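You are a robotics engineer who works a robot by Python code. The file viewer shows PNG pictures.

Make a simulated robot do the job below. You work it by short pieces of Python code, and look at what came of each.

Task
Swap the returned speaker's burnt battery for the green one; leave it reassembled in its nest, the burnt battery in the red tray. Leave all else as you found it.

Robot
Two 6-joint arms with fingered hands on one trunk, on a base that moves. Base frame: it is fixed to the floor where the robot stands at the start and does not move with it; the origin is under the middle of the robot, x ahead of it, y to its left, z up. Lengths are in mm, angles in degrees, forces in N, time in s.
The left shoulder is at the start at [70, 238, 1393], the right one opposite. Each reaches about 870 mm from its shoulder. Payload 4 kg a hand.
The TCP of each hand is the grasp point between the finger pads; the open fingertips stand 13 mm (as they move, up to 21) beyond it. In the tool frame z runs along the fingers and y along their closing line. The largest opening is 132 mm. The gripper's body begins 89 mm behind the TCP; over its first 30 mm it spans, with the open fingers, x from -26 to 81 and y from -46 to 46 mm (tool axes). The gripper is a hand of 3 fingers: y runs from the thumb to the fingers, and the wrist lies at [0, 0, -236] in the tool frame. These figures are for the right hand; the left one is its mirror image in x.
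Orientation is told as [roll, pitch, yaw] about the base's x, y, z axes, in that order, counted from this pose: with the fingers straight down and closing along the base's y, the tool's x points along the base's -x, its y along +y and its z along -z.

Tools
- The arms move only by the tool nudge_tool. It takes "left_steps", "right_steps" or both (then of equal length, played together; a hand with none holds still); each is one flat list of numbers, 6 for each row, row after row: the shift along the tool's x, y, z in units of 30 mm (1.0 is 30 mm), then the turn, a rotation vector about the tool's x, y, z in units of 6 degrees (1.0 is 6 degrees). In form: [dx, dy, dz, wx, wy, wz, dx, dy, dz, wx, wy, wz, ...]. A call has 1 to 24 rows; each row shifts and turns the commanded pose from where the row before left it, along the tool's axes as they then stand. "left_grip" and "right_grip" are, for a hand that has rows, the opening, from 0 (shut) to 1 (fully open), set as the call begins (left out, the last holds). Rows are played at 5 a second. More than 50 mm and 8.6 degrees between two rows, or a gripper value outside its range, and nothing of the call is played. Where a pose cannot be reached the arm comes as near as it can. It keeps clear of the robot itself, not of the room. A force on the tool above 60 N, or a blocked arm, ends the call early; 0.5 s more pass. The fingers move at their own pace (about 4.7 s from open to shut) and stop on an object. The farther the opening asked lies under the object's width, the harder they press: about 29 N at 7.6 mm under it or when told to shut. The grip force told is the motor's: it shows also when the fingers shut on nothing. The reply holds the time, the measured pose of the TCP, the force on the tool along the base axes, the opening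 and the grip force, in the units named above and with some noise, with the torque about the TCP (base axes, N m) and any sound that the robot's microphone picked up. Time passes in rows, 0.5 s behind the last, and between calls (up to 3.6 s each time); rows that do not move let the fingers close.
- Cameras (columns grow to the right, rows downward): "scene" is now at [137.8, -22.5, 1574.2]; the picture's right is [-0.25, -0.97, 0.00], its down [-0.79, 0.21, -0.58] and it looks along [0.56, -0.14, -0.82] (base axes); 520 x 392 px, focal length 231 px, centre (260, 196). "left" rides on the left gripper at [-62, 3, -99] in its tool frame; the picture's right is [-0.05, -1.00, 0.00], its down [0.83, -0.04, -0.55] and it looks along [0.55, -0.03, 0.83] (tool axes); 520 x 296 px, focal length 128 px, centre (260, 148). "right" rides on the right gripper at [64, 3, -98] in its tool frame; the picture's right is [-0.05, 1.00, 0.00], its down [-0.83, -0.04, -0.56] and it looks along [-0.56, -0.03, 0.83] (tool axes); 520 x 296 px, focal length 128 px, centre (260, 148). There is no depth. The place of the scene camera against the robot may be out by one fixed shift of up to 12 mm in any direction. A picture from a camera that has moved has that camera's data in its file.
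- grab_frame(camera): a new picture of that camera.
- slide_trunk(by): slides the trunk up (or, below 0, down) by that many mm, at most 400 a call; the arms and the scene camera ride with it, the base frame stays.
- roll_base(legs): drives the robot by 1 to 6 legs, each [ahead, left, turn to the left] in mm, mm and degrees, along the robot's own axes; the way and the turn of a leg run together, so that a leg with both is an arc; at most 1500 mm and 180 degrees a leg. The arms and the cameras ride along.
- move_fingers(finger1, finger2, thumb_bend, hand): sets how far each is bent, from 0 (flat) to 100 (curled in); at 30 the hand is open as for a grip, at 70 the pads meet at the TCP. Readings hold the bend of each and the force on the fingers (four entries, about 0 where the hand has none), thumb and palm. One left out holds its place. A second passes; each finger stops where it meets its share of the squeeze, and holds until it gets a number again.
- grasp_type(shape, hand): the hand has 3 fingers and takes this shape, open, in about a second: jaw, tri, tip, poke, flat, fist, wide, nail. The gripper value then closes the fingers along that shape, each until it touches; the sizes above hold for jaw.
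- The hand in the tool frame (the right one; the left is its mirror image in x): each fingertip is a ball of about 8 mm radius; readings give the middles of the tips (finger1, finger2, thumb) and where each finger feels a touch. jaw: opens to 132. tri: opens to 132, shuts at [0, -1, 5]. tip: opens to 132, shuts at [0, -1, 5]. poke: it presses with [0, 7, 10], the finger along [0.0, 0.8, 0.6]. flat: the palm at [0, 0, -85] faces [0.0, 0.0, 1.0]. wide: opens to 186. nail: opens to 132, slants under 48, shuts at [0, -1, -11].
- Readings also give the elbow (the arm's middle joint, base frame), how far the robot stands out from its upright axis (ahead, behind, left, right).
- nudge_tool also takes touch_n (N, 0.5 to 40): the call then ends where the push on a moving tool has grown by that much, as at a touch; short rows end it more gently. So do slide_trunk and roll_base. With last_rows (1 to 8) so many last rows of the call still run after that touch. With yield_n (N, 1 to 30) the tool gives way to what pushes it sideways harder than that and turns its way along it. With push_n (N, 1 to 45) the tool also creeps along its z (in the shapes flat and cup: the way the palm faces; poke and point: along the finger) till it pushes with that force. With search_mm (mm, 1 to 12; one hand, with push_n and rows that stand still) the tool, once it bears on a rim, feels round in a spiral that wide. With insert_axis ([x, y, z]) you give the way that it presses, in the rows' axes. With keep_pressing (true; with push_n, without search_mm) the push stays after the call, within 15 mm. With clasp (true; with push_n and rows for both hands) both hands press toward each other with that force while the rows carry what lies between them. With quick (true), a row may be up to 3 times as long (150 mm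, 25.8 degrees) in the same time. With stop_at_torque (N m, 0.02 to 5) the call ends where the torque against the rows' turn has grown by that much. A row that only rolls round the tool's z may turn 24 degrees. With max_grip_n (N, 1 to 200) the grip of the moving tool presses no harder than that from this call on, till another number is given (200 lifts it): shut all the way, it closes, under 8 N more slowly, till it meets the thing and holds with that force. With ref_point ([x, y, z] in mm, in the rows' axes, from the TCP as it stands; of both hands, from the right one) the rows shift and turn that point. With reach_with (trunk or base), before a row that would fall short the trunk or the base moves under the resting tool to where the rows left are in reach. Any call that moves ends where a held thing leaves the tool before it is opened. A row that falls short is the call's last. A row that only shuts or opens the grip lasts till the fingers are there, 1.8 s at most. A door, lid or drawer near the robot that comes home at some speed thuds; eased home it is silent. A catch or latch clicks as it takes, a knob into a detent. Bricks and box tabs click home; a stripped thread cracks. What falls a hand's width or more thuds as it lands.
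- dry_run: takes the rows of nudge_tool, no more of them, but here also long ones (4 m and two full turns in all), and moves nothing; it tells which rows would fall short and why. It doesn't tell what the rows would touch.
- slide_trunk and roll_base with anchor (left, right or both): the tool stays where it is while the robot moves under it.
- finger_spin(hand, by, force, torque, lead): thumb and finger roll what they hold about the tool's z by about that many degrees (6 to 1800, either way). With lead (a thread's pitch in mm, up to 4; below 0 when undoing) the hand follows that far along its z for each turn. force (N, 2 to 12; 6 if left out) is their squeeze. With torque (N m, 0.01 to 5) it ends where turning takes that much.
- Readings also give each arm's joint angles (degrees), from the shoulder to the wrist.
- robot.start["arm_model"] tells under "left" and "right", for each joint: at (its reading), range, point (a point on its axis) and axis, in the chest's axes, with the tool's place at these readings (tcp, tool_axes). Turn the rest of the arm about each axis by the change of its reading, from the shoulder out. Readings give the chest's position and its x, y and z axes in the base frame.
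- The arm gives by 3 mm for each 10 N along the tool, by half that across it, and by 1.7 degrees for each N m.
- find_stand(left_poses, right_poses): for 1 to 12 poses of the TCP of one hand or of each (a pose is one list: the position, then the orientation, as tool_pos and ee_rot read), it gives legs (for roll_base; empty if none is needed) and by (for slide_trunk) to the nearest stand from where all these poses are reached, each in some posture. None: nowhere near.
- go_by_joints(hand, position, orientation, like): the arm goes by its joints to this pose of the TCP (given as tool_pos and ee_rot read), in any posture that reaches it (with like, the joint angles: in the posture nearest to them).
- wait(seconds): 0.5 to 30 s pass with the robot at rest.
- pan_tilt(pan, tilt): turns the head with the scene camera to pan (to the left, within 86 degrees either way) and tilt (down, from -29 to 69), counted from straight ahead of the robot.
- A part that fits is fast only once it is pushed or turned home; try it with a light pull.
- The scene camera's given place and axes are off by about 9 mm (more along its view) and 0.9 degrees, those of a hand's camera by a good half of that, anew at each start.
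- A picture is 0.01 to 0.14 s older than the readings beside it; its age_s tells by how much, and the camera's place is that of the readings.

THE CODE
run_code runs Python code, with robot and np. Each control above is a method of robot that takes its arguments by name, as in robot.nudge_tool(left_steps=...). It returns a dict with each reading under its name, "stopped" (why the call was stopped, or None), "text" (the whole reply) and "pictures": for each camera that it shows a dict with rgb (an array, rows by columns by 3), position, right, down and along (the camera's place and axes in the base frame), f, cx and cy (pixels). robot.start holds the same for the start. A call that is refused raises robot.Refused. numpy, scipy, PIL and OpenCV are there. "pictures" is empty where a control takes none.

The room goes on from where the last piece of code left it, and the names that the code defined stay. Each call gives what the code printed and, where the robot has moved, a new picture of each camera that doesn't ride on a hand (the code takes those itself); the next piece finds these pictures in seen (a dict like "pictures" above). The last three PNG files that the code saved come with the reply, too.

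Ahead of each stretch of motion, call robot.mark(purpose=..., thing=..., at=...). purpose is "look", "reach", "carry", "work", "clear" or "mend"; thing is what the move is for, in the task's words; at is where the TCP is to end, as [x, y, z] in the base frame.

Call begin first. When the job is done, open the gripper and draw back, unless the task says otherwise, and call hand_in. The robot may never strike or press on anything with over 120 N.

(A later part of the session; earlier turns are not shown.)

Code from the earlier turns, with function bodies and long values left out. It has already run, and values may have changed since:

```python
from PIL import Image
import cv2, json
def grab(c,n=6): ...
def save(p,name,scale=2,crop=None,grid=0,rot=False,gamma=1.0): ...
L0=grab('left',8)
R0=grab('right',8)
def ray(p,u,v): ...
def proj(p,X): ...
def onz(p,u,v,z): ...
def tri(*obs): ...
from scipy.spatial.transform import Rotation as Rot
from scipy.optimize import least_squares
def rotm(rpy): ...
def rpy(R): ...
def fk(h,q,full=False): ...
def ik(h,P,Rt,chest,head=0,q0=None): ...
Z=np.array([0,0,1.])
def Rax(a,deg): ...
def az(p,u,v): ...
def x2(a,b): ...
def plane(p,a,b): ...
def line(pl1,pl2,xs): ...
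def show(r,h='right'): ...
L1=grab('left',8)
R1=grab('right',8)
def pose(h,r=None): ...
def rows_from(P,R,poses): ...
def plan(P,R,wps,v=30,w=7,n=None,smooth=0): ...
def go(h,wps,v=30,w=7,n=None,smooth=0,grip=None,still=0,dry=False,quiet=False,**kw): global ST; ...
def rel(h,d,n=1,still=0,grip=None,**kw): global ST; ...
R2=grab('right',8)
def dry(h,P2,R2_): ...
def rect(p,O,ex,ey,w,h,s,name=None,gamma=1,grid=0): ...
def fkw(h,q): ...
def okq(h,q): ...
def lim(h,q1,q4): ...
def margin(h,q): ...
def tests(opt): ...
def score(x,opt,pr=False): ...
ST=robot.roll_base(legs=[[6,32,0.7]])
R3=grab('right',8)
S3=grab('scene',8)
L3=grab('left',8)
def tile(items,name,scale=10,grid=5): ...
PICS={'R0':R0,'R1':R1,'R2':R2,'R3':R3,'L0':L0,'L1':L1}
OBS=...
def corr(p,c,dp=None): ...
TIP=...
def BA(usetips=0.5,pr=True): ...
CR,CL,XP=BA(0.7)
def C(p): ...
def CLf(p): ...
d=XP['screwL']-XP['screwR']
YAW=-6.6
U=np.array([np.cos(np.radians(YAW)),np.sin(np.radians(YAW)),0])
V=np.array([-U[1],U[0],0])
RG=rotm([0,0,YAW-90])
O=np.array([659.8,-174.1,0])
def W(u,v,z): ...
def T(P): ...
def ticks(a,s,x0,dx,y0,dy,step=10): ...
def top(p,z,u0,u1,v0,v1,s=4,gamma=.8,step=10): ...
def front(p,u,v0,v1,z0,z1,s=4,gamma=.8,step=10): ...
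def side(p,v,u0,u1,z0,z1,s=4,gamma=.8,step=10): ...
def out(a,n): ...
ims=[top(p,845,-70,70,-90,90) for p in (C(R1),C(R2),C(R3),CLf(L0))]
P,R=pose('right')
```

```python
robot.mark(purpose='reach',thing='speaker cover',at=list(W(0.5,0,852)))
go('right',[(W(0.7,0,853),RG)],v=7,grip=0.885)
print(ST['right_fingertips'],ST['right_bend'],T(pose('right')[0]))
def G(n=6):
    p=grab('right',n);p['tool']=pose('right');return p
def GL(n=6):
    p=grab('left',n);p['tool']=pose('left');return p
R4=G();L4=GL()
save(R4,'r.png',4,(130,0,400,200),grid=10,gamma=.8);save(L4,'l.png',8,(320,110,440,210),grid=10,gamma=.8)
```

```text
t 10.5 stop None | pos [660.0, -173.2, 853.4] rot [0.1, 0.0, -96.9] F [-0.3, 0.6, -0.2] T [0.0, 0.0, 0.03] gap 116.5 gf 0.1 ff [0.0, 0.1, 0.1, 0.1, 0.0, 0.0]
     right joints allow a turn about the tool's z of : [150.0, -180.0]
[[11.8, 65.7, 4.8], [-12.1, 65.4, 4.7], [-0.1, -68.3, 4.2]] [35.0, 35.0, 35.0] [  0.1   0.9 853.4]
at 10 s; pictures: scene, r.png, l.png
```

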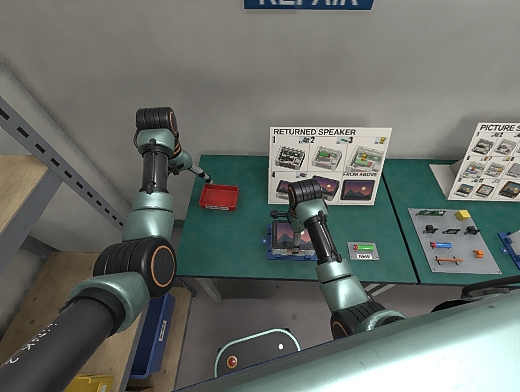

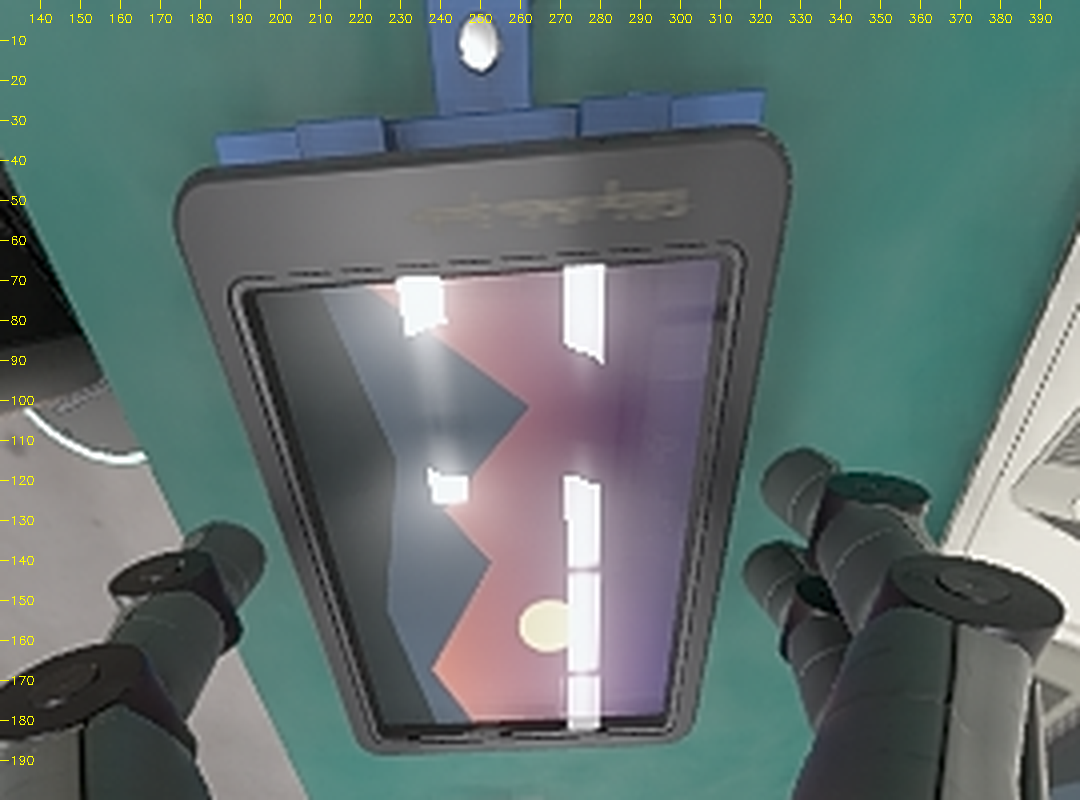

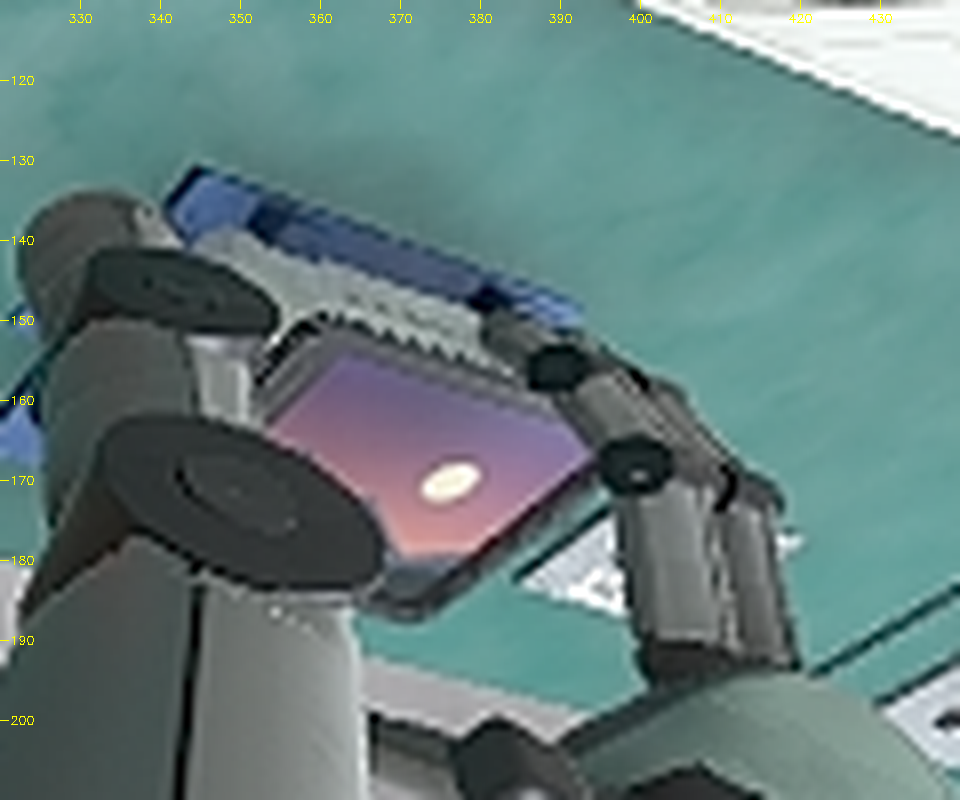

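```python
PICS['R4']=R4;OBS['R4']=dict(screwL=(249.7,11),peak1=(262.4,101.6),peak2=(252.8,140.6),valley2=(237.6,167.2),sun=(267.2,156.4))
CR,CL,XP=BA(0.7,pr=False);print(XP['peak1'],XP['sun'],XP['tc'],XP['plNL'])
def tips_overlay(p,tips,scale=12,rad=8,half=17):
    q=C(p);P,R=p['tool'];ims=[]
    for t in tips:
        X=P+R@np.array(t);c=proj(q,X);x0,y0=int(c[0])-half,int(c[1])-half
        a=(255*(p['rgb'][y0:y0+2*half,x0:x0+2*half]/255)**.7).astype(np.uint8)
        a=np.array(Image.fromarray(a).resize((2*half*scale,)*2,Image.LANCZOS))
        d=X-q['position'];L=np.linalg.norm(d);d/=L;e1=np.cross(d,q['right']);e1/=np.linalg.norm(e1);e2=np.cross(d,e1)
        rr=rad*L/np.sqrt(L*L-rad*rad)
        for th in np.linspace(0,2*np.pi,40):
            u,v=proj(q,X+rr*(np.cos(th)*e1+np.sin(th)*e2));cv2.circle(a,(int((u-x0)*scale),int((v-y0)*scale)),2,(255,255,0),-1)
        ims.append(a)
    return np.hstack(ims)
out(np.vstack([tips_overlay(R4,[(0,-68,4.2),(12,65.5,4.8),(-12,65.5,4.8)]),tips_overlay(R3,[(0,-74.8,4.2),(12,74.2,4.8),(-12,74.2,4.8)])]),'a.png')
out(top(C(R4),845,-70,70,-90,90,6),'b.png')
```

```text
R [-4.2   3.91 -3.28  0.17  0.    0.21  0.26] +- [0.74 0.62 1.24 0.14 0.12 0.13 0.39] 
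L [-1.92  0.3  -1.62  0.76  0.47  0.25 -0.18]
[ 670.6 -143.2  842. ] [ 666.4 -202.7  842.2] [577.7 247.4 776.3] [ 583.  -374.   785.9]
at 10 s; pictures: a.png, b.png
```

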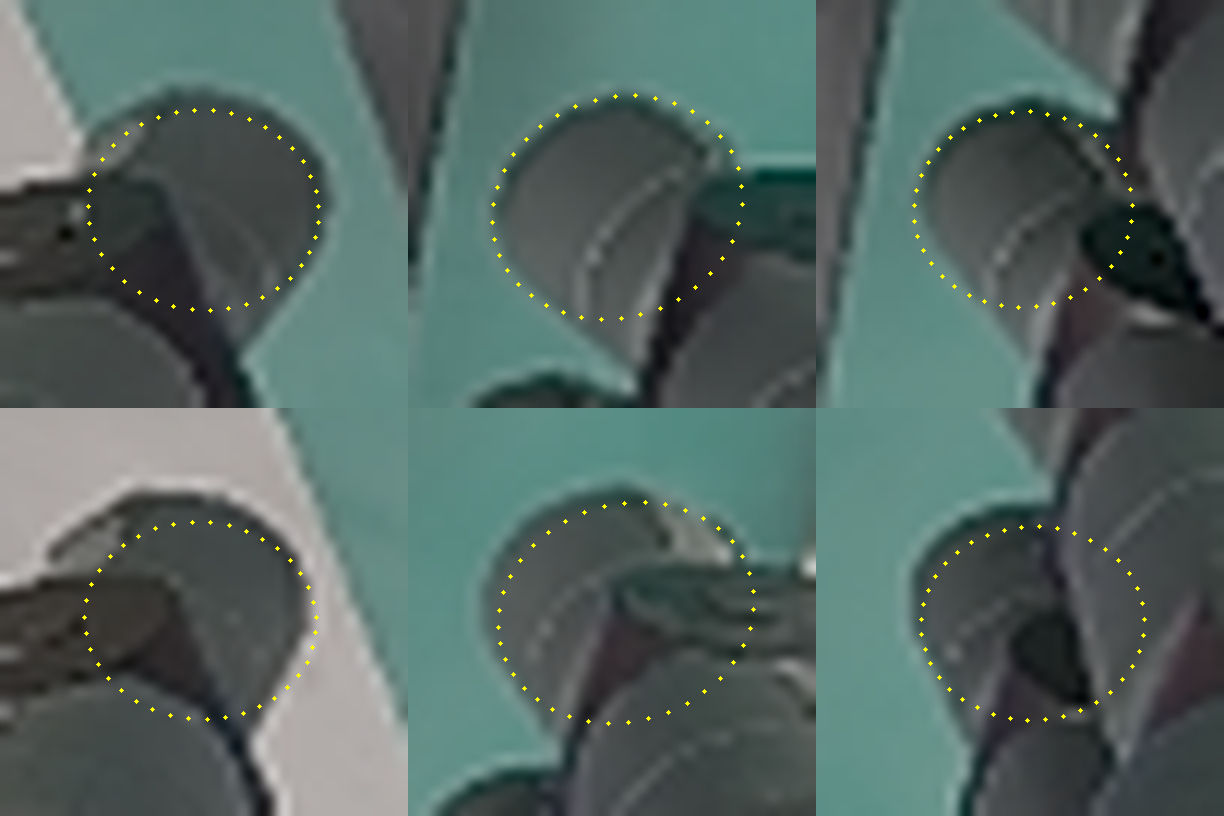

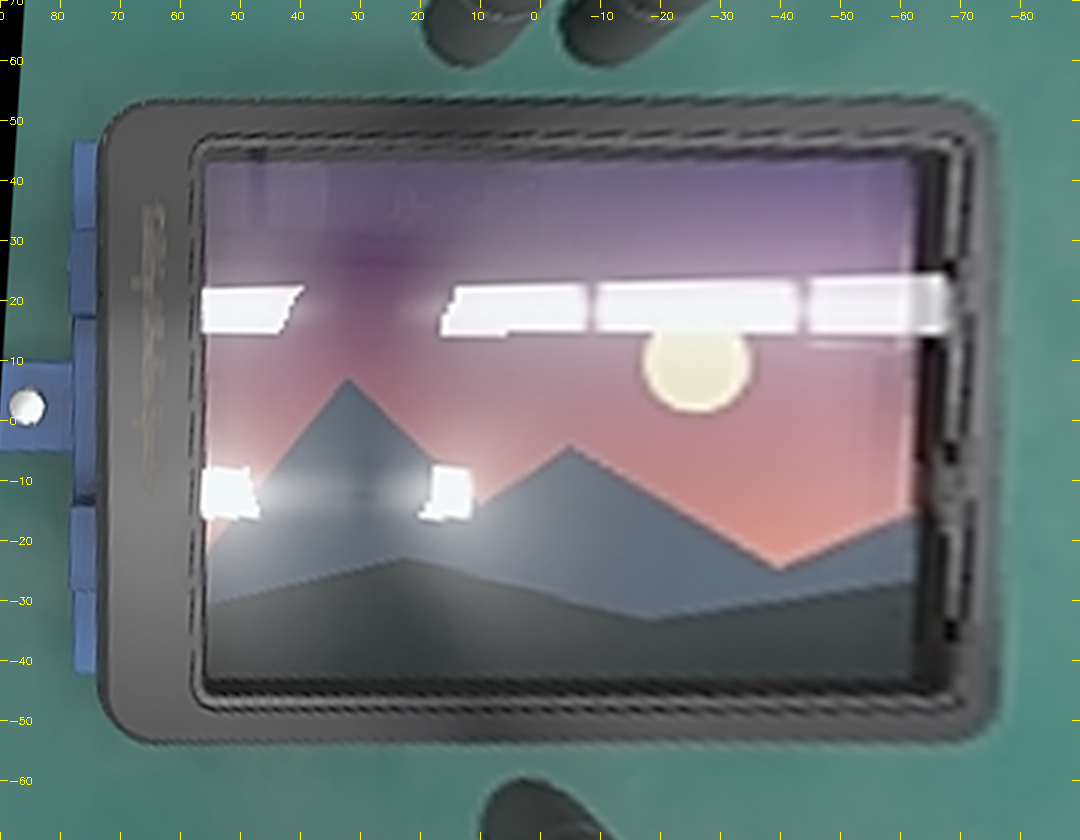

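```python
go('right',[(W(1.1,0,848.5),RG)],n=1)
rel('right',(0,0,0),n=1,still=2,grip=0.7,max_grip_n=20)
print(ST['text'])
R5=G();save(R5,'r.png',4,(130,0,400,200),grid=10,gamma=.8)
```

```text
t 11.1 stop None | pos [660.5, -175.1, 848.2] rot [0.0, 0.4, -96.4] F [-0.3, 0.0, 0.0] T [0.03, 0.01, -0.01] gap 116.8 gf 0.0 ff [0.0, 0.0, 0.0, 0.1, 0.0, 0.1]
     right joints allow a turn about the tool's z of : [150.0, -180.0]
t 12.4 stop None | pos [661.5, -175.4, 850.0] rot [0.0, 0.4, -96.4] F [-0.1, 1.5, 2.0] T [-0.01, 0.01, 0.02] gap 104.8 gf 20.1 ff [8.9, 8.8, 0.0, 0.0, 18.2, 0.0]
     left_mean force : [-0.06, 0.17, 0.0]
     right_mean force : [-0.32, 0.02, 0.87]
     right_touch : [[12.6, 53.7, 5.0], [-11.8, 54.5, 5.9], [-0.1, -54.3, 3.6]]
     right joints allow a turn about the tool's z of : [150.0, -180.0]
time: 12.4
left_tool_pos: [777.8, 159.1, 998.6]
left_ee_rot: [0.0, 0.1, 10.0]
left_contact_force: [0.4, -0.2, -0.1]
left_mean force: [-0.06, 0.17, 0.0]
left_torque: [0.01, -0.01, 0.0]
left_finger_gap: 131.7
left_grip_force: 0.0
left_shape: jaw
left_bend: [30.0, 30.0, 30.0]
left_finger forces: [0.0, 0.0, 0.0, 0.1, 0.0, 0.0]
left_fingertips: [[-11.0, 74.3, 4.8], [11.5, 73.8, 5.1], [0.6, -74.4, 3.9]]
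left_joint angles: [42.8, -16.2, 0.0, 60.4, -12.2, -104.1, 98.2]
left_elbow: [461.5, 156.8, 1189.0]
right_tool_pos: [661.5, -175.4, 850.0]
right_ee_rot: [0.0, 0.4, -96.4]
right_contact_force: [-0.1, 1.5, 2.0]
right_mean force: [-0.32, 0.02, 0.87]
right_torque: [-0.01, 0.01, 0.02]
right_finger_gap: 104.8
right_grip_force: 20.1
right_shape: jaw
right_bend: [39.0, 39.0, 39.0]
right_finger forces: [8.9, 8.8, 0.0, 0.0, 18.2, 0.0]
right_fingertips: [[12.3, 59.5, 6.4], [-11.7, 58.6, 6.4], [-0.4, -59.6, 5.2]]
right_touch: [[12.6, 53.7, 5.0], [-11.8, 54.5, 5.9], [-0.1, -54.3, 3.6]]
right_joint angles: [3.7, -4.2, 0.0, 93.7, -3.8, -97.0, 16.2]
right_elbow: [345.1, -232.2, 1075.5]
right joints allow a turn about the tool's z of: [150.0, -180.0]
trunk travel left (down, up): [-839.0, 101.0]
robot x, y, heading: [195.9, -39.6, 9.9]
stands out: [700.0, 266.0, 305.0, 297.0]
chest position: [194.2, -41.2, 1392.0]
chest axes: [[0.9849, 0.1734, -0.0026], [-0.1734, 0.9849, 0.0003], [0.0026, 0.0002, 1.0]]
head pan, tilt: [-14.5, 54.7]
at 12 s; pictures: scene, r.png
```

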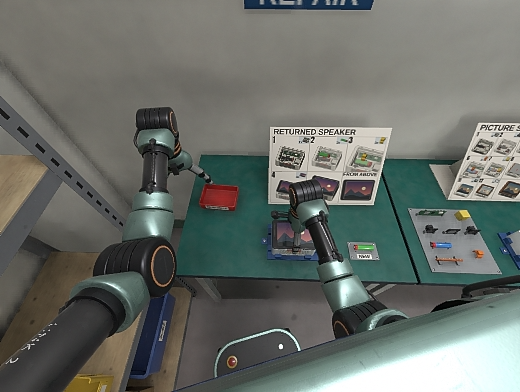

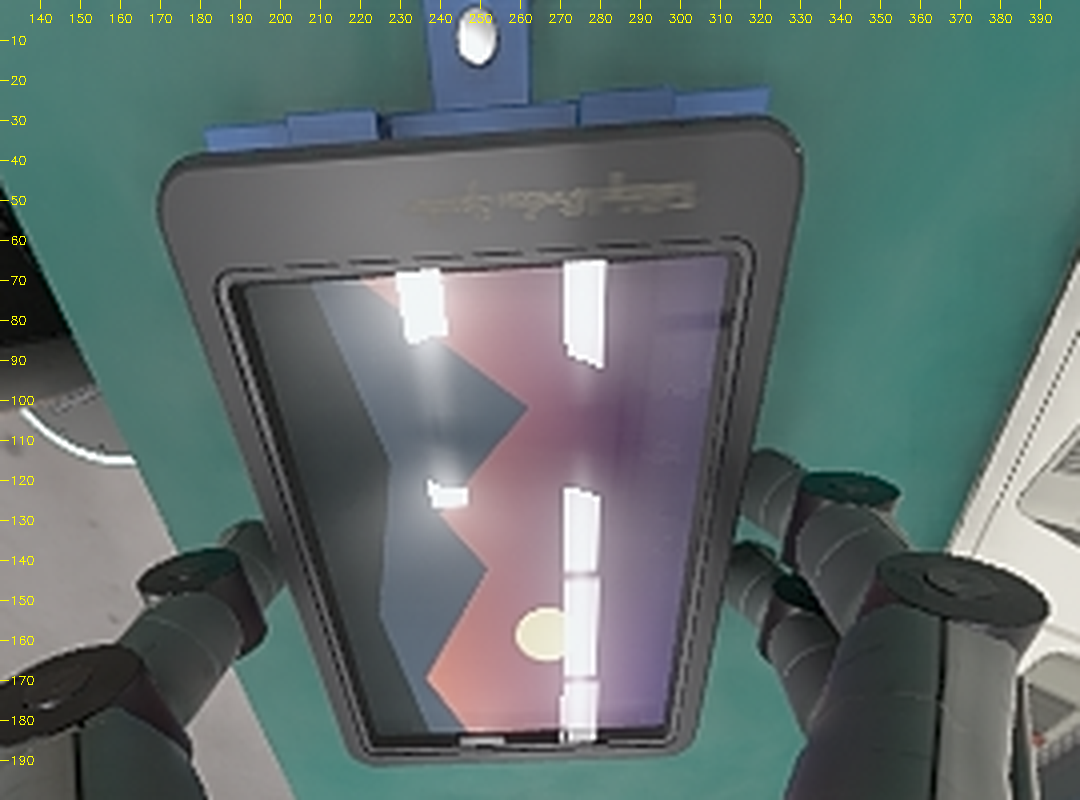

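```python
COVER_GRASP=pose('right');print(T(COVER_GRASP[0]))
robot.mark(purpose='work',thing='speaker cover',at=list(W(1,0,856)))
rel('right',(0,0,6),n=4,still=3)
print(ST['right_fingertips'])
R6=G();L6=GL();save(R6,'r.png',4,(130,0,400,200),grid=10,gamma=.8);save(L6,'l.png',8,(320,110,440,210),grid=10,gamma=.8)
```

```text
[  1.8  -1.1 850. ]
t 13.8 stop None | pos [661.9, -176.2, 853.0] rot [0.0, 0.4, -96.4] F [-0.5, 1.2, -3.9] T [-0.05, 0.02, 0.02] gap 104.3 gf 19.9 ff [8.8, 8.8, 0.1, 0.0, 17.9, 0.0]
     left_mean force : [0.0, 0.02, 0.13]
     right_mean force : [-0.08, 0.17, -3.87]
     right_touch : [[12.3, 54.1, 7.0], [-12.9, 54.7, 5.6], [-0.6, -54.0, 3.4]]
     right joints allow a turn about the tool's z of : [150.0, -180.0]
[[12.3, 59.5, 6.4], [-11.7, 58.6, 6.4], [-0.4, -59.6, 5.2]]
at 14 s; pictures: scene, r.png, l.png
```

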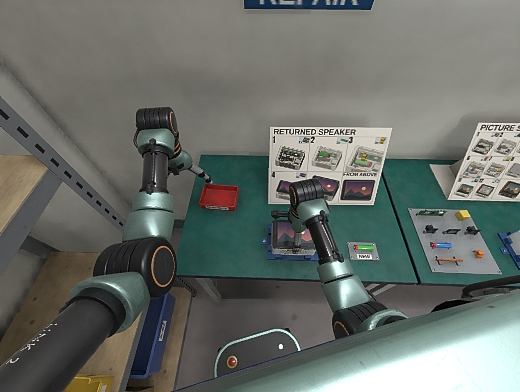

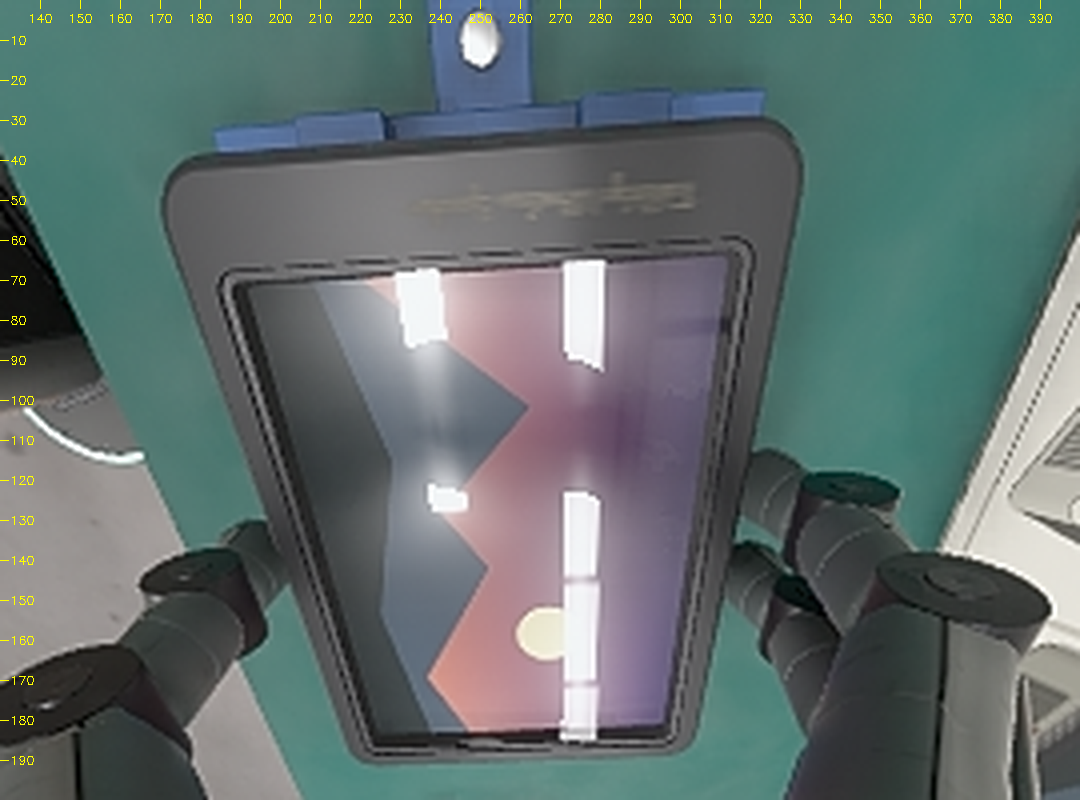

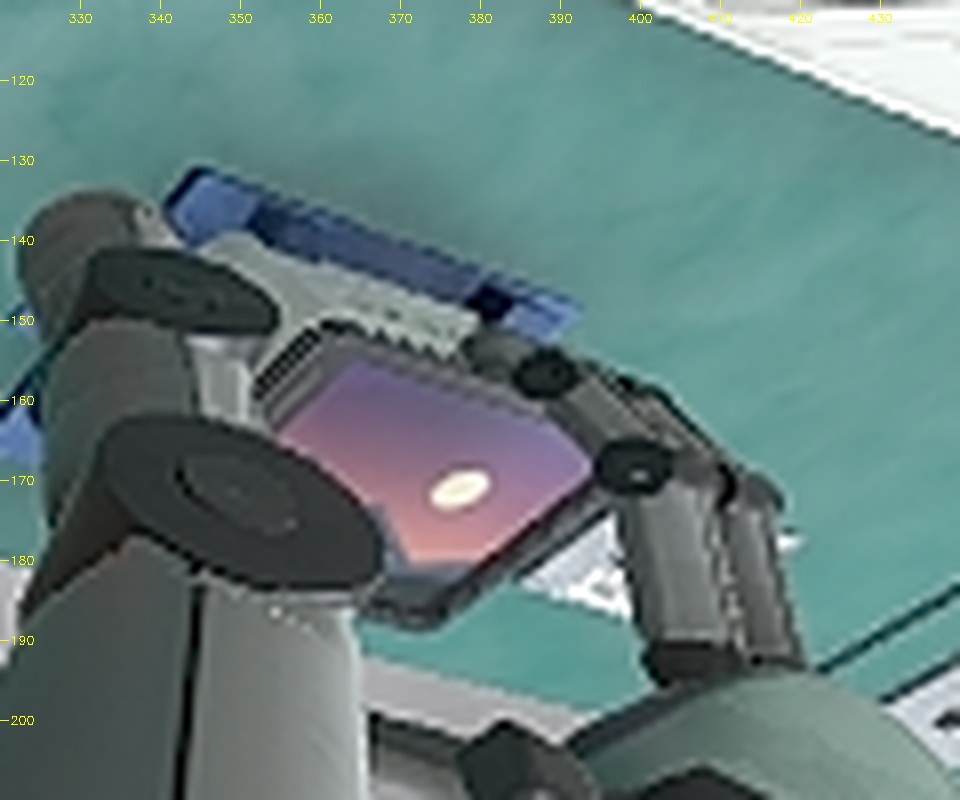

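```python
tile([(L4,(335,125,385,165)),(L6,(335,125,385,165))],'a.png',scale=14)
D=dict(L6);D['rgb']=(128+2*(L6['rgb']-L4['rgb'])).clip(0,255);save(D,'b.png',12,(335,125,400,195),grid=10)
S6=grab('scene',8)
tile([(S3,(258,212,320,266)),(S6,(258,212,320,266))],'c.png',scale=11)
```

```text
at 14 s; pictures: a.png, b.png, c.png
```

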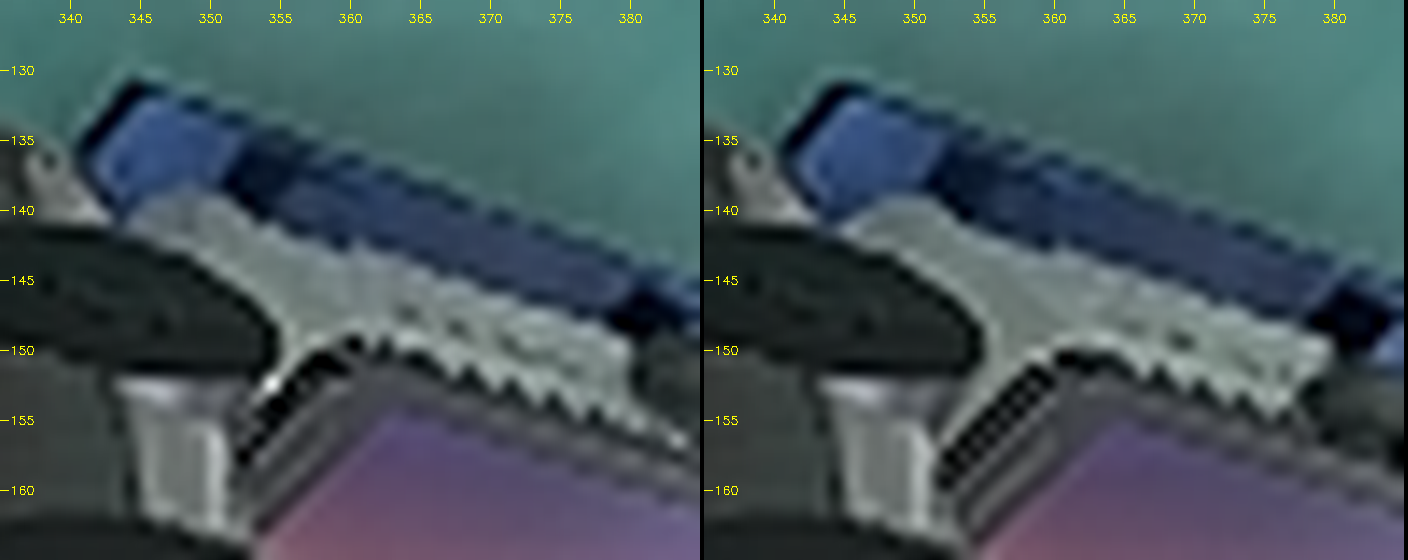

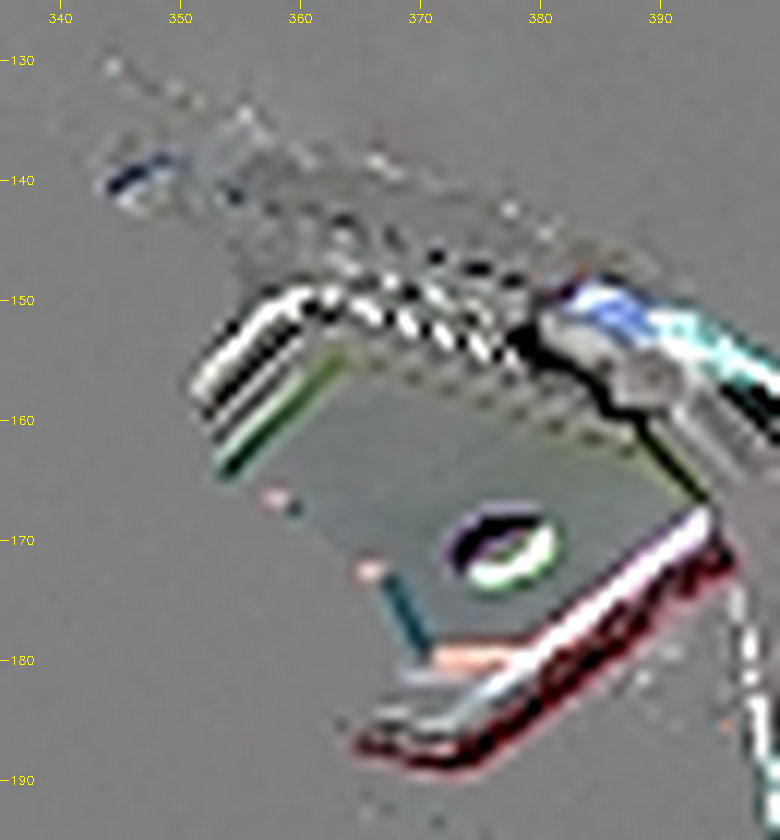

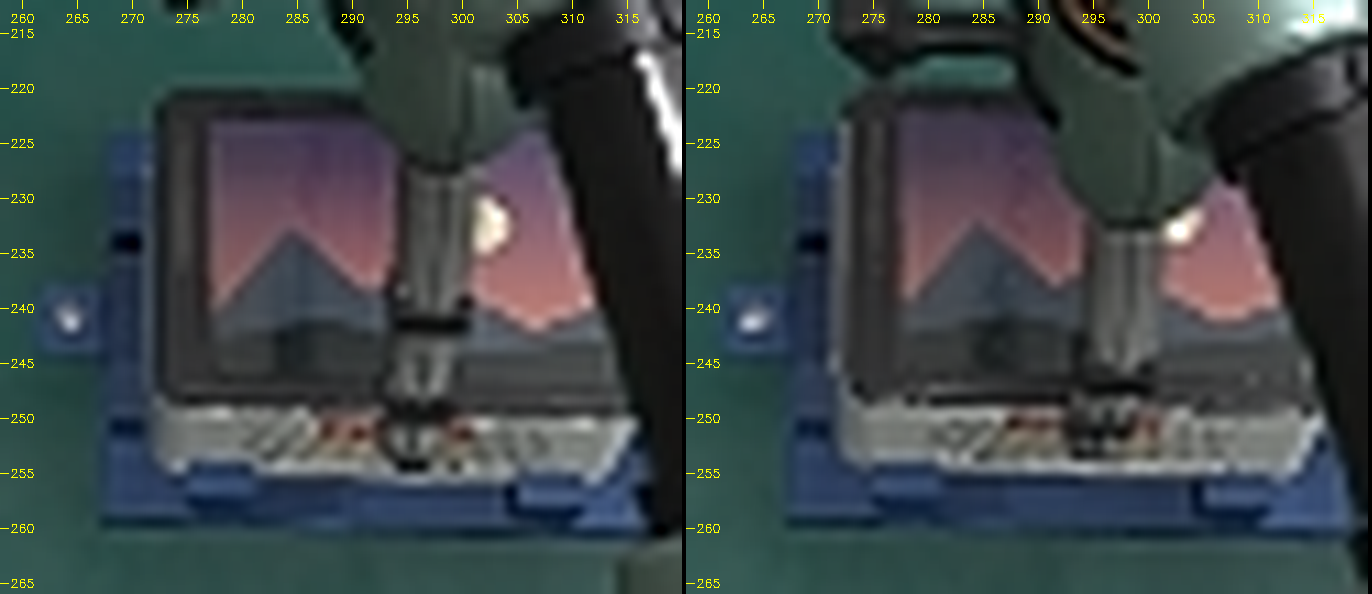

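```python
g=robot.grab_frame(camera='right');print([k for k in g])
out(tips_overlay(R6,[(0,-59.6,5.2),(12,59.2,6.2),(-12,59.2,6.2)]),'a.png')
out(side(CLf(L0),74,-70,70,825,860,10,step=5),'b.png')
ch=np.array(ST['chest position']);hd=10.0
def leftpose(u,t,yw,ztip=828,vw=74.5,gap=30):
    R=Rax(Z,yw)@Rax(U,-t)@RG
    tips=np.array([[-12,gap/2+8,4.8],[12,gap/2+8,4.8],[0,-gap/2-9,4]])@R.T
    v=vw+8-(tips@V).min();z=ztip-tips[:,2].max()
    return W(u,v,z),R
res=[]
for z in (1320,1330,1340,1350):
  for u in (-15,0,15):
    for t in (62,68,74):
      for yw in (0,6):
        P,R=leftpose(u,t,yw);m=[]
        for dd in (-5,8):
            q,e=ik('left',P+R[:,2]*dd,R,np.array([ch[0],ch[1],z]),hd,[35,-10,0,40,40,-75,-20]);m.append(margin('left',q)-e)
        res.append((round(min(m),1),z,u,t,yw,q))
res.sort(key=lambda r:-r[0])
for x in res[:14]:print(x)
```

```text
['stopped', 'text', 'taken', 'pictures']
(np.float64(0.2), 1320, 0, 74, 6, array([ 32.9, -13.8,   0. ,  22.7,  65. , -77.7, -30.9]))
(np.float64(-0.4), 1320, 0, 68, 0, array([ 37. , -14.7,   0. ,  20.2,  57. , -79.3, -29.2]))
(np.float64(-0.9), 1340, 0, 62, 0, array([ 35.7, -15.6,   0. ,  22.8,  50.6, -76.6, -26.6]))
(np.float64(-1.2), 1320, 15, 62, 0, array([ 37. , -16.1,   0. ,  24.7,  50.1, -78.1, -23.8]))
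(np.float64(-1.2), 1330, -15, 68, 0, array([ 31.7, -14.6,   0. ,  27.4,  55.6, -81. , -27.8]))
(np.float64(-1.3), 1330, -15, 74, 6, array([ 28.6, -13.6,   0. ,  27.9,  64. , -78.7, -30.2]))
(np.float64(-1.3), 1340, 0, 68, 6, array([ 31.7, -14.6,   0. ,  25.1,  58.7, -74.8, -28.1]))
(np.float64(-1.3), 1350, 15, 62, 6, array([ 36.9, -15.6,   0. ,  18.2,  54.2, -69.7, -27.3]))
(np.float64(-1.4), 1330, 15, 68, 6, array([ 37.8, -14.7,   0. ,  16.5,  60.7, -72.8, -30.3]))
(np.float64(-2.0), 1320, 15, 68, 6, array([ 32.4, -15.2,   0. ,  28.2,  57.7, -76.3, -24.5]))
(np.float64(-2.8), 1340, -15, 68, 0, array([ 39.6, -14.1,   0. ,  10.7,  59.1, -75.9, -35.5]))
(np.float64(-2.8), 1340, -15, 74, 6, array([ 36.8, -13.1,   0. ,  10.7,  67.9, -74.7, -38.8]))
(np.float64(-3.6), 1350, -15, 68, 6, array([ 27.8, -14.4,   0. ,  29.7,  57.8, -75.7, -27.8]))
(np.float64(-3.7), 1350, -15, 62, 0, array([ 30.8, -15.5,   0. ,  29.1,  49.3, -78.2, -25.8]))
at 14 s; pictures: a.png, b.png
```

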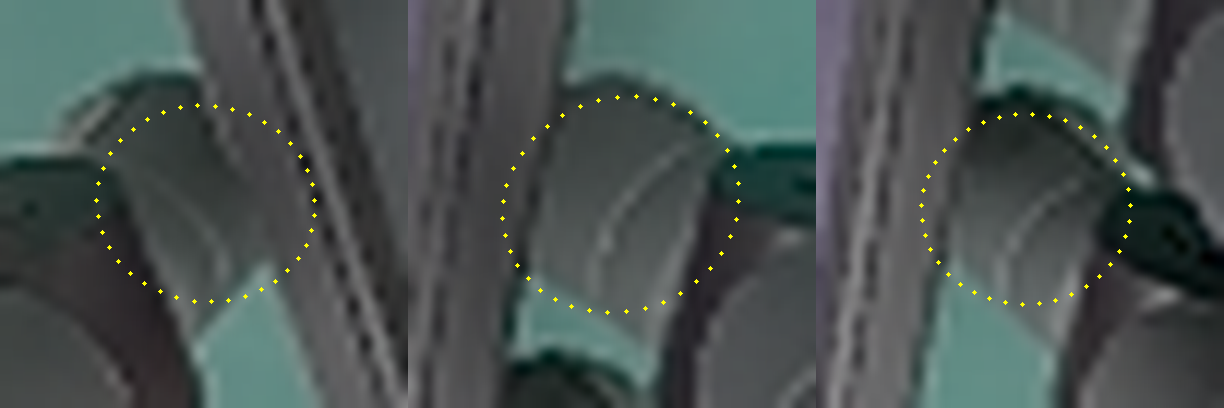

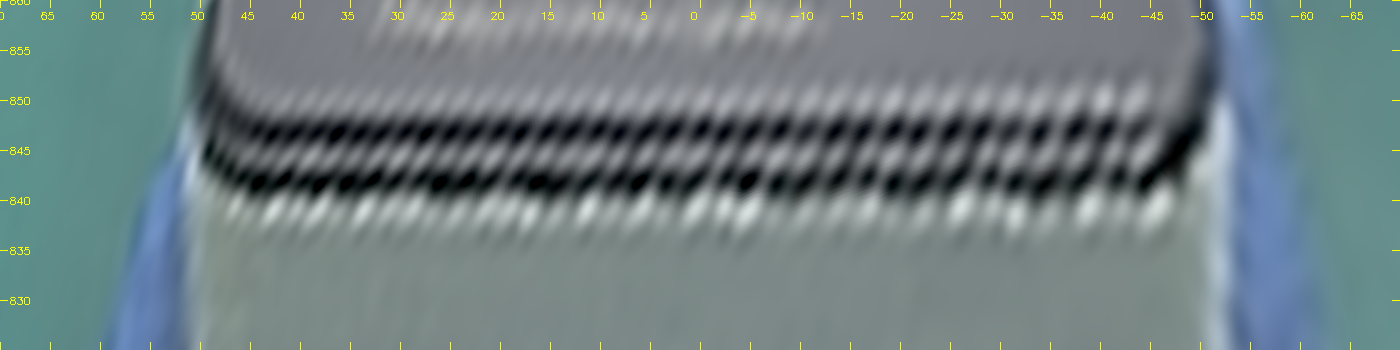

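```python
robot.mark(purpose='mend',thing='speaker cover',at=list(W(1.5,-1,851)))
rel('right',(0,0,-5.3),n=2)
ST=robot.nudge_tool(right_steps=[0]*6+[0]*6+[0,0,-2/30,0,0,0],right_grip=0.85);show(ST)
rel('right',(0,0,0),n=1,still=1,grip=0.7,max_grip_n=10);print(ST['right_fingertips'])
R7=G()
robot.mark(purpose='work',thing='speaker cover',at=list(W(1.5,-1,858)))
rel('right',(0,0,7),n=3,still=3);print(ST['right_fingertips'])
R8=G();L8=GL();save(R8,'r.png',4,(130,0,400,200),grid=10,gamma=.8);tile([(L4,(335,125,385,165)),(L8,(335,125,385,165))],'a.png',scale=14)
```

```text
t 14.5 stop None | pos [659.6, -175.8, 849.1] rot [0.1, 0.4, -96.4] F [0.3, -0.2, -1.5] T [0.03, 0.04, -0.03] gap 104.3 gf 20.3 ff [8.9, 8.9, 0.1, 0.0, 17.9, 0.0]
     right_touch : [[11.9, 53.6, 5.5], [-11.5, 54.3, 5.9], [0.7, -54.1, 4.9]]
     right joints allow a turn about the tool's z of : [150.0, -180.0]
t 16.0 stop None | pos [660.2, -174.2, 851.2] rot [0.1, 0.4, -96.4] F [-0.6, 0.6, -0.3] T [-0.04, -0.02, 0.01] gap 111.3 gf 0.0 ff [0.0, 0.0, 0.0, 0.0, 0.1, 0.1]
     right joints allow a turn about the tool's z of : [150.0, -180.0]
t 17.3 stop None | pos [660.4, -174.3, 851.5] rot [0.1, 0.4, -96.4] F [0.1, 0.6, 0.0] T [-0.02, -0.05, 0.03] gap 104.3 gf 9.9 ff [4.8, 4.8, 0.0, 0.1, 9.3, 0.1]
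     left_mean force : [0.34, 0.06, -0.14]
     right_mean force : [0.31, 0.31, 0.19]
     right_touch : [[12.4, 53.1, 5.7], [-11.7, 52.6, 6.5], [-0.7, -54.9, 3.2]]
     right joints allow a turn about the tool's z of : [150.0, -180.0]
[[12.3, 58.7, 6.4], [-11.5, 59.2, 6.5], [-0.2, -60.7, 5.3]]
t 18.5 stop None | pos [660.2, -174.5, 857.7] rot [0.2, 0.4, -96.5] F [0.9, 1.0, -4.7] T [0.02, -0.04, 0.0] gap 103.8 gf 9.9 ff [5.0, 5.2, 0.0, 0.0, 9.0, 0.0]
     left_mean force : [-0.16, 0.08, -0.15]
     right_mean force : [1.54, 0.34, -4.5]
     right_touch : [[12.5, 53.3, 6.0], [-11.8, 53.7, 5.6], [-0.4, -55.2, 4.1]]
     right joints allow a turn about the tool's z of : [150.0, -180.0]
[[12.3, 58.7, 6.4], [-11.5, 59.2, 6.5], [-0.2, -60.7, 5.3]]
at 19 s; pictures: scene, r.png, a.png
```

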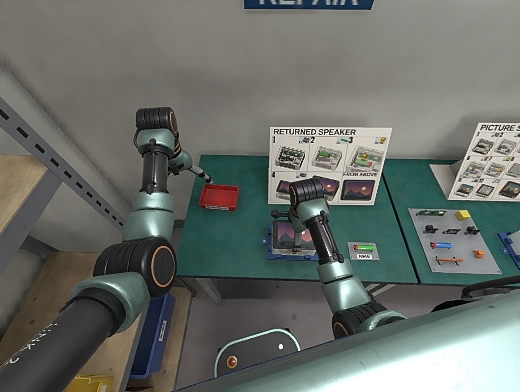

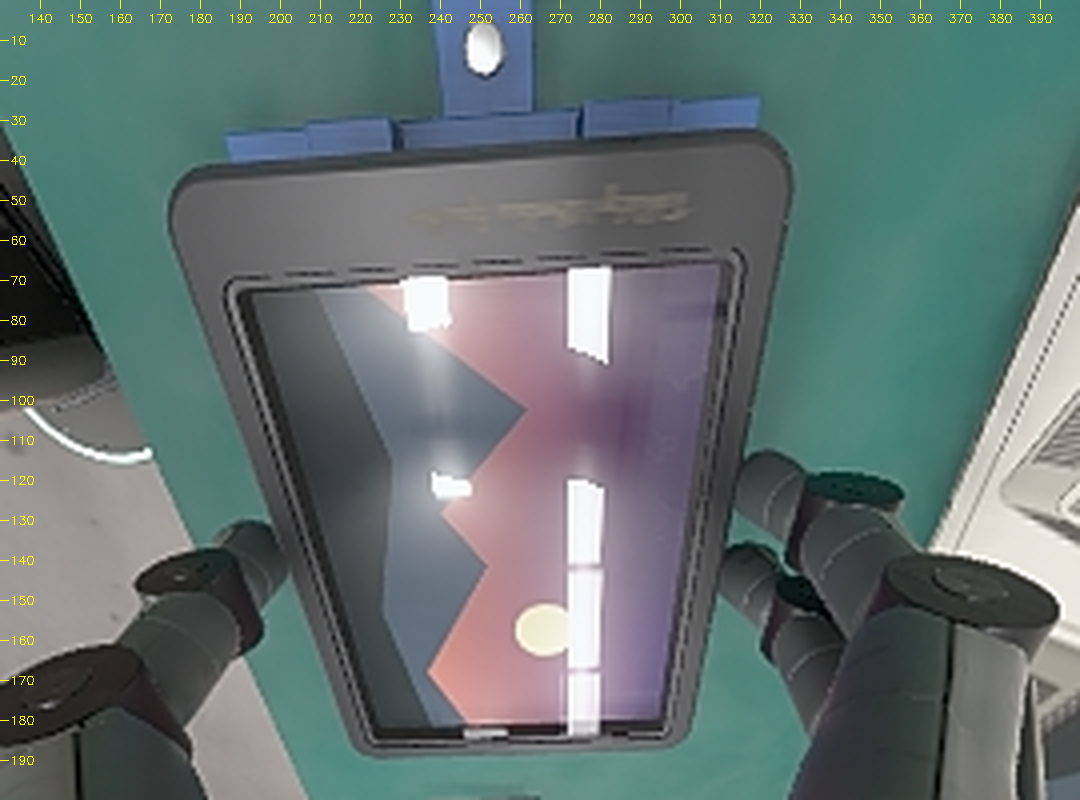

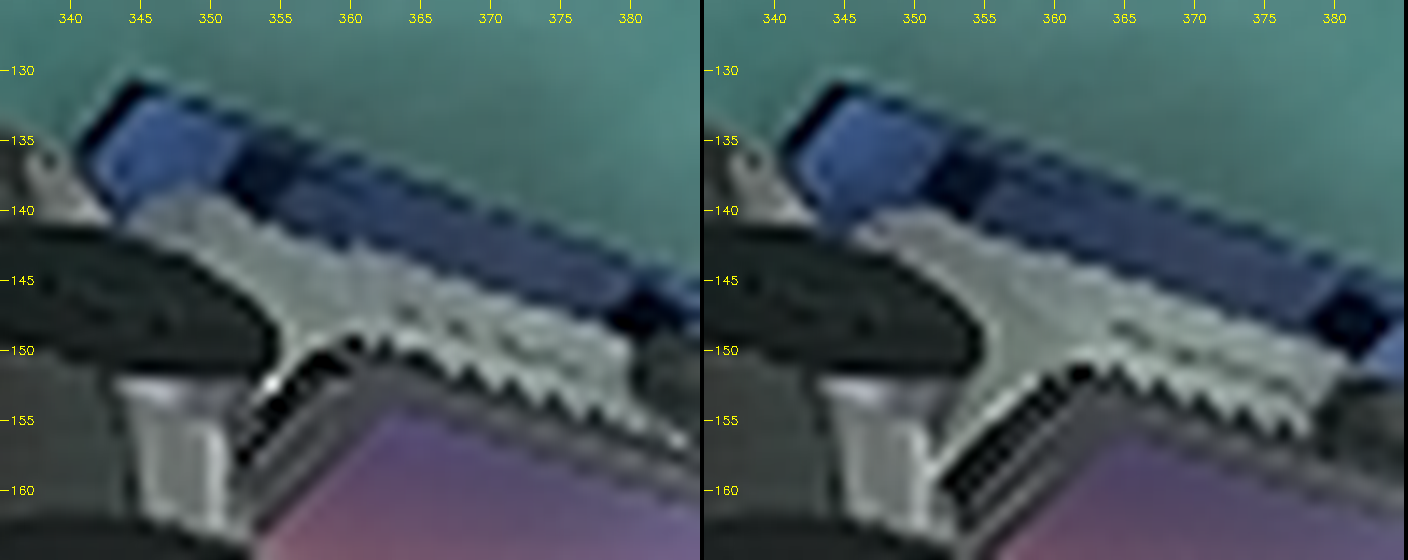

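```python
ch=np.array([194.2,-40.5,1322.])
res=[]
for u in (-15,-8,0,8):
    for t in (70,74,78):
      for yw in (2,4,6):
        P,R=leftpose(u,t,yw,831);m=[]
        for dd in (0,8):
            q,e=ik('left',P+R[:,2]*dd,R,ch,hd,[35,-10,0,40,40,-75,-20]);m.append(margin('left',q)-e)
        res.append((round(min(m),1),u,t,yw,q))
res.sort(key=lambda r:-r[0])
for x in res[:8]:print(x)
_,u,t,yw,_=res[0]
PLf,RLf=leftpose(u,t,yw,831)
P0,R0_=pose('left');P0[2]-=70
ps=plan(P0,R0_,[(PLf-RLf[:,2]*20,RLf)],v=30,w=7.5)
q=ST['left_joint angles']
for P,R in ps:
    q,e=ik('left',P,R,ch,hd,q);print(T(P),q,e,round(margin('left',q),1),'wrist',P-236*R[:,2])
for P,tl in [(W(0,0,851),0),(W(0,0,866),0),(W(-5,20,815),0),(W(-5,20,805),3),(W(-5,20,865),4)]:
    q,e=ik('right',P,Rax(U,tl)@RG,ch,hd);print(T(P),q,e)
```

```text
(np.float64(0.3), -8, 74, 4, array([ 32.7, -13.8,   0. ,  23.2,  63.9, -79.4, -30.9]))
(np.float64(0.2), 0, 74, 6, array([ 33. , -13.9,   0. ,  22.7,  64.9, -77.6, -30.8]))
(np.float64(0.1), -15, 74, 2, array([ 33.2, -13.7,   0. ,  22.4,  63. , -81. , -31.6]))
(np.float64(0.1), -15, 78, 6, array([ 31.2, -13.1,   0. ,  22.4,  68.8, -79.8, -33.7]))
(np.float64(-0.2), 0, 70, 2, array([ 35.6, -14.5,   0. ,  21.3,  59.5, -78.8, -29.4]))
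(np.float64(-0.4), 8, 70, 4, array([ 36.1, -14.6,   0. ,  20.4,  60.6, -76.8, -29.3]))
(np.float64(-1.8), -15, 74, 4, array([ 28.9, -14. ,   0. ,  29.8,  62.6, -81. , -28.4]))
(np.float64(-1.9), -8, 70, 2, array([ 30.9, -14.6,   0. ,  29.6,  57.9, -81. , -26.4]))
[ 74.  330.5 922.6] [  38.3  -17.1    0.    66.3  -10.3 -102.3   92.8] 0.0 -2.4 wrist [ 757.2  159.3 1157.8]
[ 68.8 316.6 916.6] [  33.7  -17.5    0.    72.4   -7.5 -100.7   87.1] 0.0 -5.9 wrist [ 737.2  161.2 1149.2]
[ 63.6 302.7 910.5] [ 29.6 -17.7   0.   77.2  -4.1 -98.8  81.5] 0.0 -9.0 wrist [ 718.9  164.  1139. ]
[ 58.4 288.8 904.5] [ 25.9 -17.7   0.   80.9  -0.  -96.6  75.8] 0.0 -11.4 wrist [ 702.3  167.5 1127.1]
[ 53.2 274.9 898.5] [ 22.6 -17.3   0.   83.5   4.7 -94.3  70.1] 0.0 -12.3 wrist [ 687.6  171.4 1113.7]
[ 48.  261.  892.5] [ 19.8 -16.8   0.   85.1   9.8 -92.   64.3] 0.0 -12.4 wrist [ 675.   175.4 1098.9]
[ 42.8 247.  886.5] [ 17.4 -16.    0.   85.8  15.3 -89.7  58.2] 0.0 -11.8 wrist [ 664.5  179.4 1082.8]
[ 37.6 233.1 880.5] [ 15.5 -15.2   0.   85.5  21.1 -87.6  51.8] 0.0 -10.9 wrist [ 656.2  182.9 1065.6]
[ 32.3 219.2 874.4] [ 14.1 -14.3   0.   84.2  26.9 -85.6  45. ] 0.0 -9.3 wrist [ 650.2  185.8 1047.4]
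[ 27.1 205.3 868.4] [ 13.3 -13.4   0.   82.   32.8 -84.1  37.7] 0.0 -7.7 wrist [ 646.3  187.9 1028.5]
[ 21.9 191.4 862.4] [ 13.1 -12.7   0.   78.9  38.4 -82.9  30. ] 0.0 -6.2 wrist [ 644.6  188.8 1009. ]
[ 16.7 177.5 856.4] [ 13.5 -12.1   0.   74.9  43.8 -82.3  21.9] 0.0 -5.0 wrist [644.9 188.5 989.1]
[ 11.5 163.6 850.4] [ 14.5 -11.7   0.   69.8  48.8 -82.1  13.3] 0.0 -4.2 wrist [647.3 186.6 969. ]
[  6.3 149.7 844.4] [ 16.3 -11.5   0.   63.6  53.3 -82.5   4.4] 0.0 -3.2 wrist [651.5 183.  949. ]
[  1.1 135.8 838.3] [ 19.  -11.4   0.   55.9  57.2 -83.1  -5. ] 0.0 -2.0 wrist [657.3 177.6 929.2]
[ -4.1 121.9 832.3] [ 23.  -11.5   0.   46.1  60.5 -83.8 -15.1] 0.0 -0.5 wrist [664.6 170.3 910. ]
[ -9.3 108.  826.3] [ 29.4 -11.7   0.   31.7  63.6 -83.8 -27.1] 0.0 2.4 wrist [673.2 160.9 891.4]
[  0.   0. 851.] [   5.6   -5.2    0.   104.1   -5.5 -109.9   15.3] 0.0
[  0.   0. 866.] [   6.4   -5.4    0.   106.1   -5.8 -112.5   15. ] 0.0
[ -5.  20. 815.] [   4.5   -8.6    0.    98.4   -8.7 -103.    15.3] 0.0
[ -5.  20. 805.] [   3.7   -6.2    0.    97.8   -3.4 -100.8   16.3] 0.0
[ -5.  20. 865.] [   5.6   -6.5    0.   106.6   -2.8 -111.2   16.1] 0.0
at 19 s; pictures: none, as the robot has not moved
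```

```python
def fkc(h,q,ch,hd):
    Rc=Rax(Z,hd);p,r=fk(h,q);u,_,vt=np.linalg.svd(r);return Rc@p+ch,Rc@u@vt
qa=np.array(ST['left_joint angles']);qb,e=ik('left',PLf-RLf[:,2]*20,RLf,ch,hd,[35,-10,0,40,40,-75,-20])
for k in range(1,19):
    f=k/18;q=qa+(qb-qa)*f;q[1]+=1.0*np.sin(np.pi*f)
    P,R=fkc('left',q,ch,hd);g=max(30,132-28*0.2*k)
    tips=P+np.array([[12,g/2+8,5],[-12,g/2+8,5],[0,-g/2-8,5],[-81,0,-100]])@R.T
    print(k,T(P),round(margin('left',q),1),[T(t).round() for t in tips])
```

```text
1 [ 72.4 332.  915. ] 2.1 [array([ 50., 400., 906.]), array([ 73., 404., 905.]), array([ 83., 261., 915.]), array([ 153.,  351., 1013.])]
2 [ 67.9 316.8 900.4] 2.5 [array([ 55., 384., 886.]), array([ 79., 384., 886.]), array([ 69., 248., 905.]), array([151., 332., 998.])]
3 [ 62.8 301.5 887. ] 3.0 [array([ 58., 365., 868.]), array([ 82., 363., 868.]), array([ 56., 237., 896.]), array([147., 313., 984.])]
4 [ 57.2 286.  875. ] 3.4 [array([ 60., 346., 852.]), array([ 83., 340., 853.]), array([ 43., 226., 888.]), array([141., 295., 973.])]
5 [ 51.2 270.5 864.2] 3.7 [array([ 60., 325., 838.]), array([ 83., 317., 840.]), array([ 30., 216., 880.]), array([133., 278., 963.])]
6 [ 45.  255.  854.8] 4.0 [array([ 59., 304., 826.]), array([ 81., 294., 829.]), array([ 19., 207., 873.]), array([124., 262., 956.])]
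7 [ 38.6 239.6 846.8] 4.3 [array([ 57., 282., 816.]), array([ 78., 270., 821.]), array([  9., 198., 866.]), array([114., 247., 951.])]
8 [ 32.3 224.4 840.1] 4.5 [array([ 55., 261., 808.]), array([ 73., 247., 815.]), array([ -0., 189., 860.]), array([104., 234., 947.])]
9 [ 26.2 209.6 834.7] 4.6 [array([ 51., 240., 803.]), array([ 68., 225., 812.]), array([ -8., 181., 854.]), array([ 92., 222., 944.])]
10 [ 20.3 195.1 830.5] 4.7 [array([ 47., 219., 799.]), array([ 63., 205., 810.]), array([-15., 172., 849.]), array([ 81., 212., 943.])]
11 [ 14.8 181.2 827.5] 4.7 [array([ 43., 200., 798.]), array([ 57., 185., 811.]), array([-21., 163., 844.]), array([ 69., 204., 942.])]
12 [  9.6 167.9 825.4] 4.6 [array([ 38., 182., 797.]), array([ 50., 168., 813.]), array([-26., 153., 839.]), array([ 57., 198., 941.])]
13 [  5.  155.3 824.3] 4.4 [array([ 34., 165., 799.]), array([ 44., 152., 816.]), array([-29., 144., 835.]), array([ 45., 192., 941.])]
14 [  0.9 143.7 823.9] 4.0 [array([ 29., 150., 801.]), array([ 37., 138., 820.]), array([-32., 135., 832.]), array([ 33., 188., 940.])]
15 [ -2.5 133.  824.1] 3.6 [array([ 25., 137., 804.]), array([ 31., 126., 824.]), array([-34., 125., 830.]), array([ 21., 186., 939.])]
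16 [ -5.4 123.4 824.7] 3.2 [array([ 21., 126., 807.]), array([ 25., 116., 829.]), array([-34., 117., 827.]), array([  9., 184., 937.])]
17 [ -7.7 115.1 825.5] 2.8 [array([ 18., 116., 810.]), array([ 20., 108., 833.]), array([-34., 109., 826.]), array([ -3., 182., 935.])]
18 [ -9.3 108.  826.3] 2.4 [array([ 14., 108., 813.]), array([ 15., 102., 836.]), array([-33., 102., 825.]), array([-14., 182., 932.])]
at 19 s; pictures: none, as the robot has not moved
```

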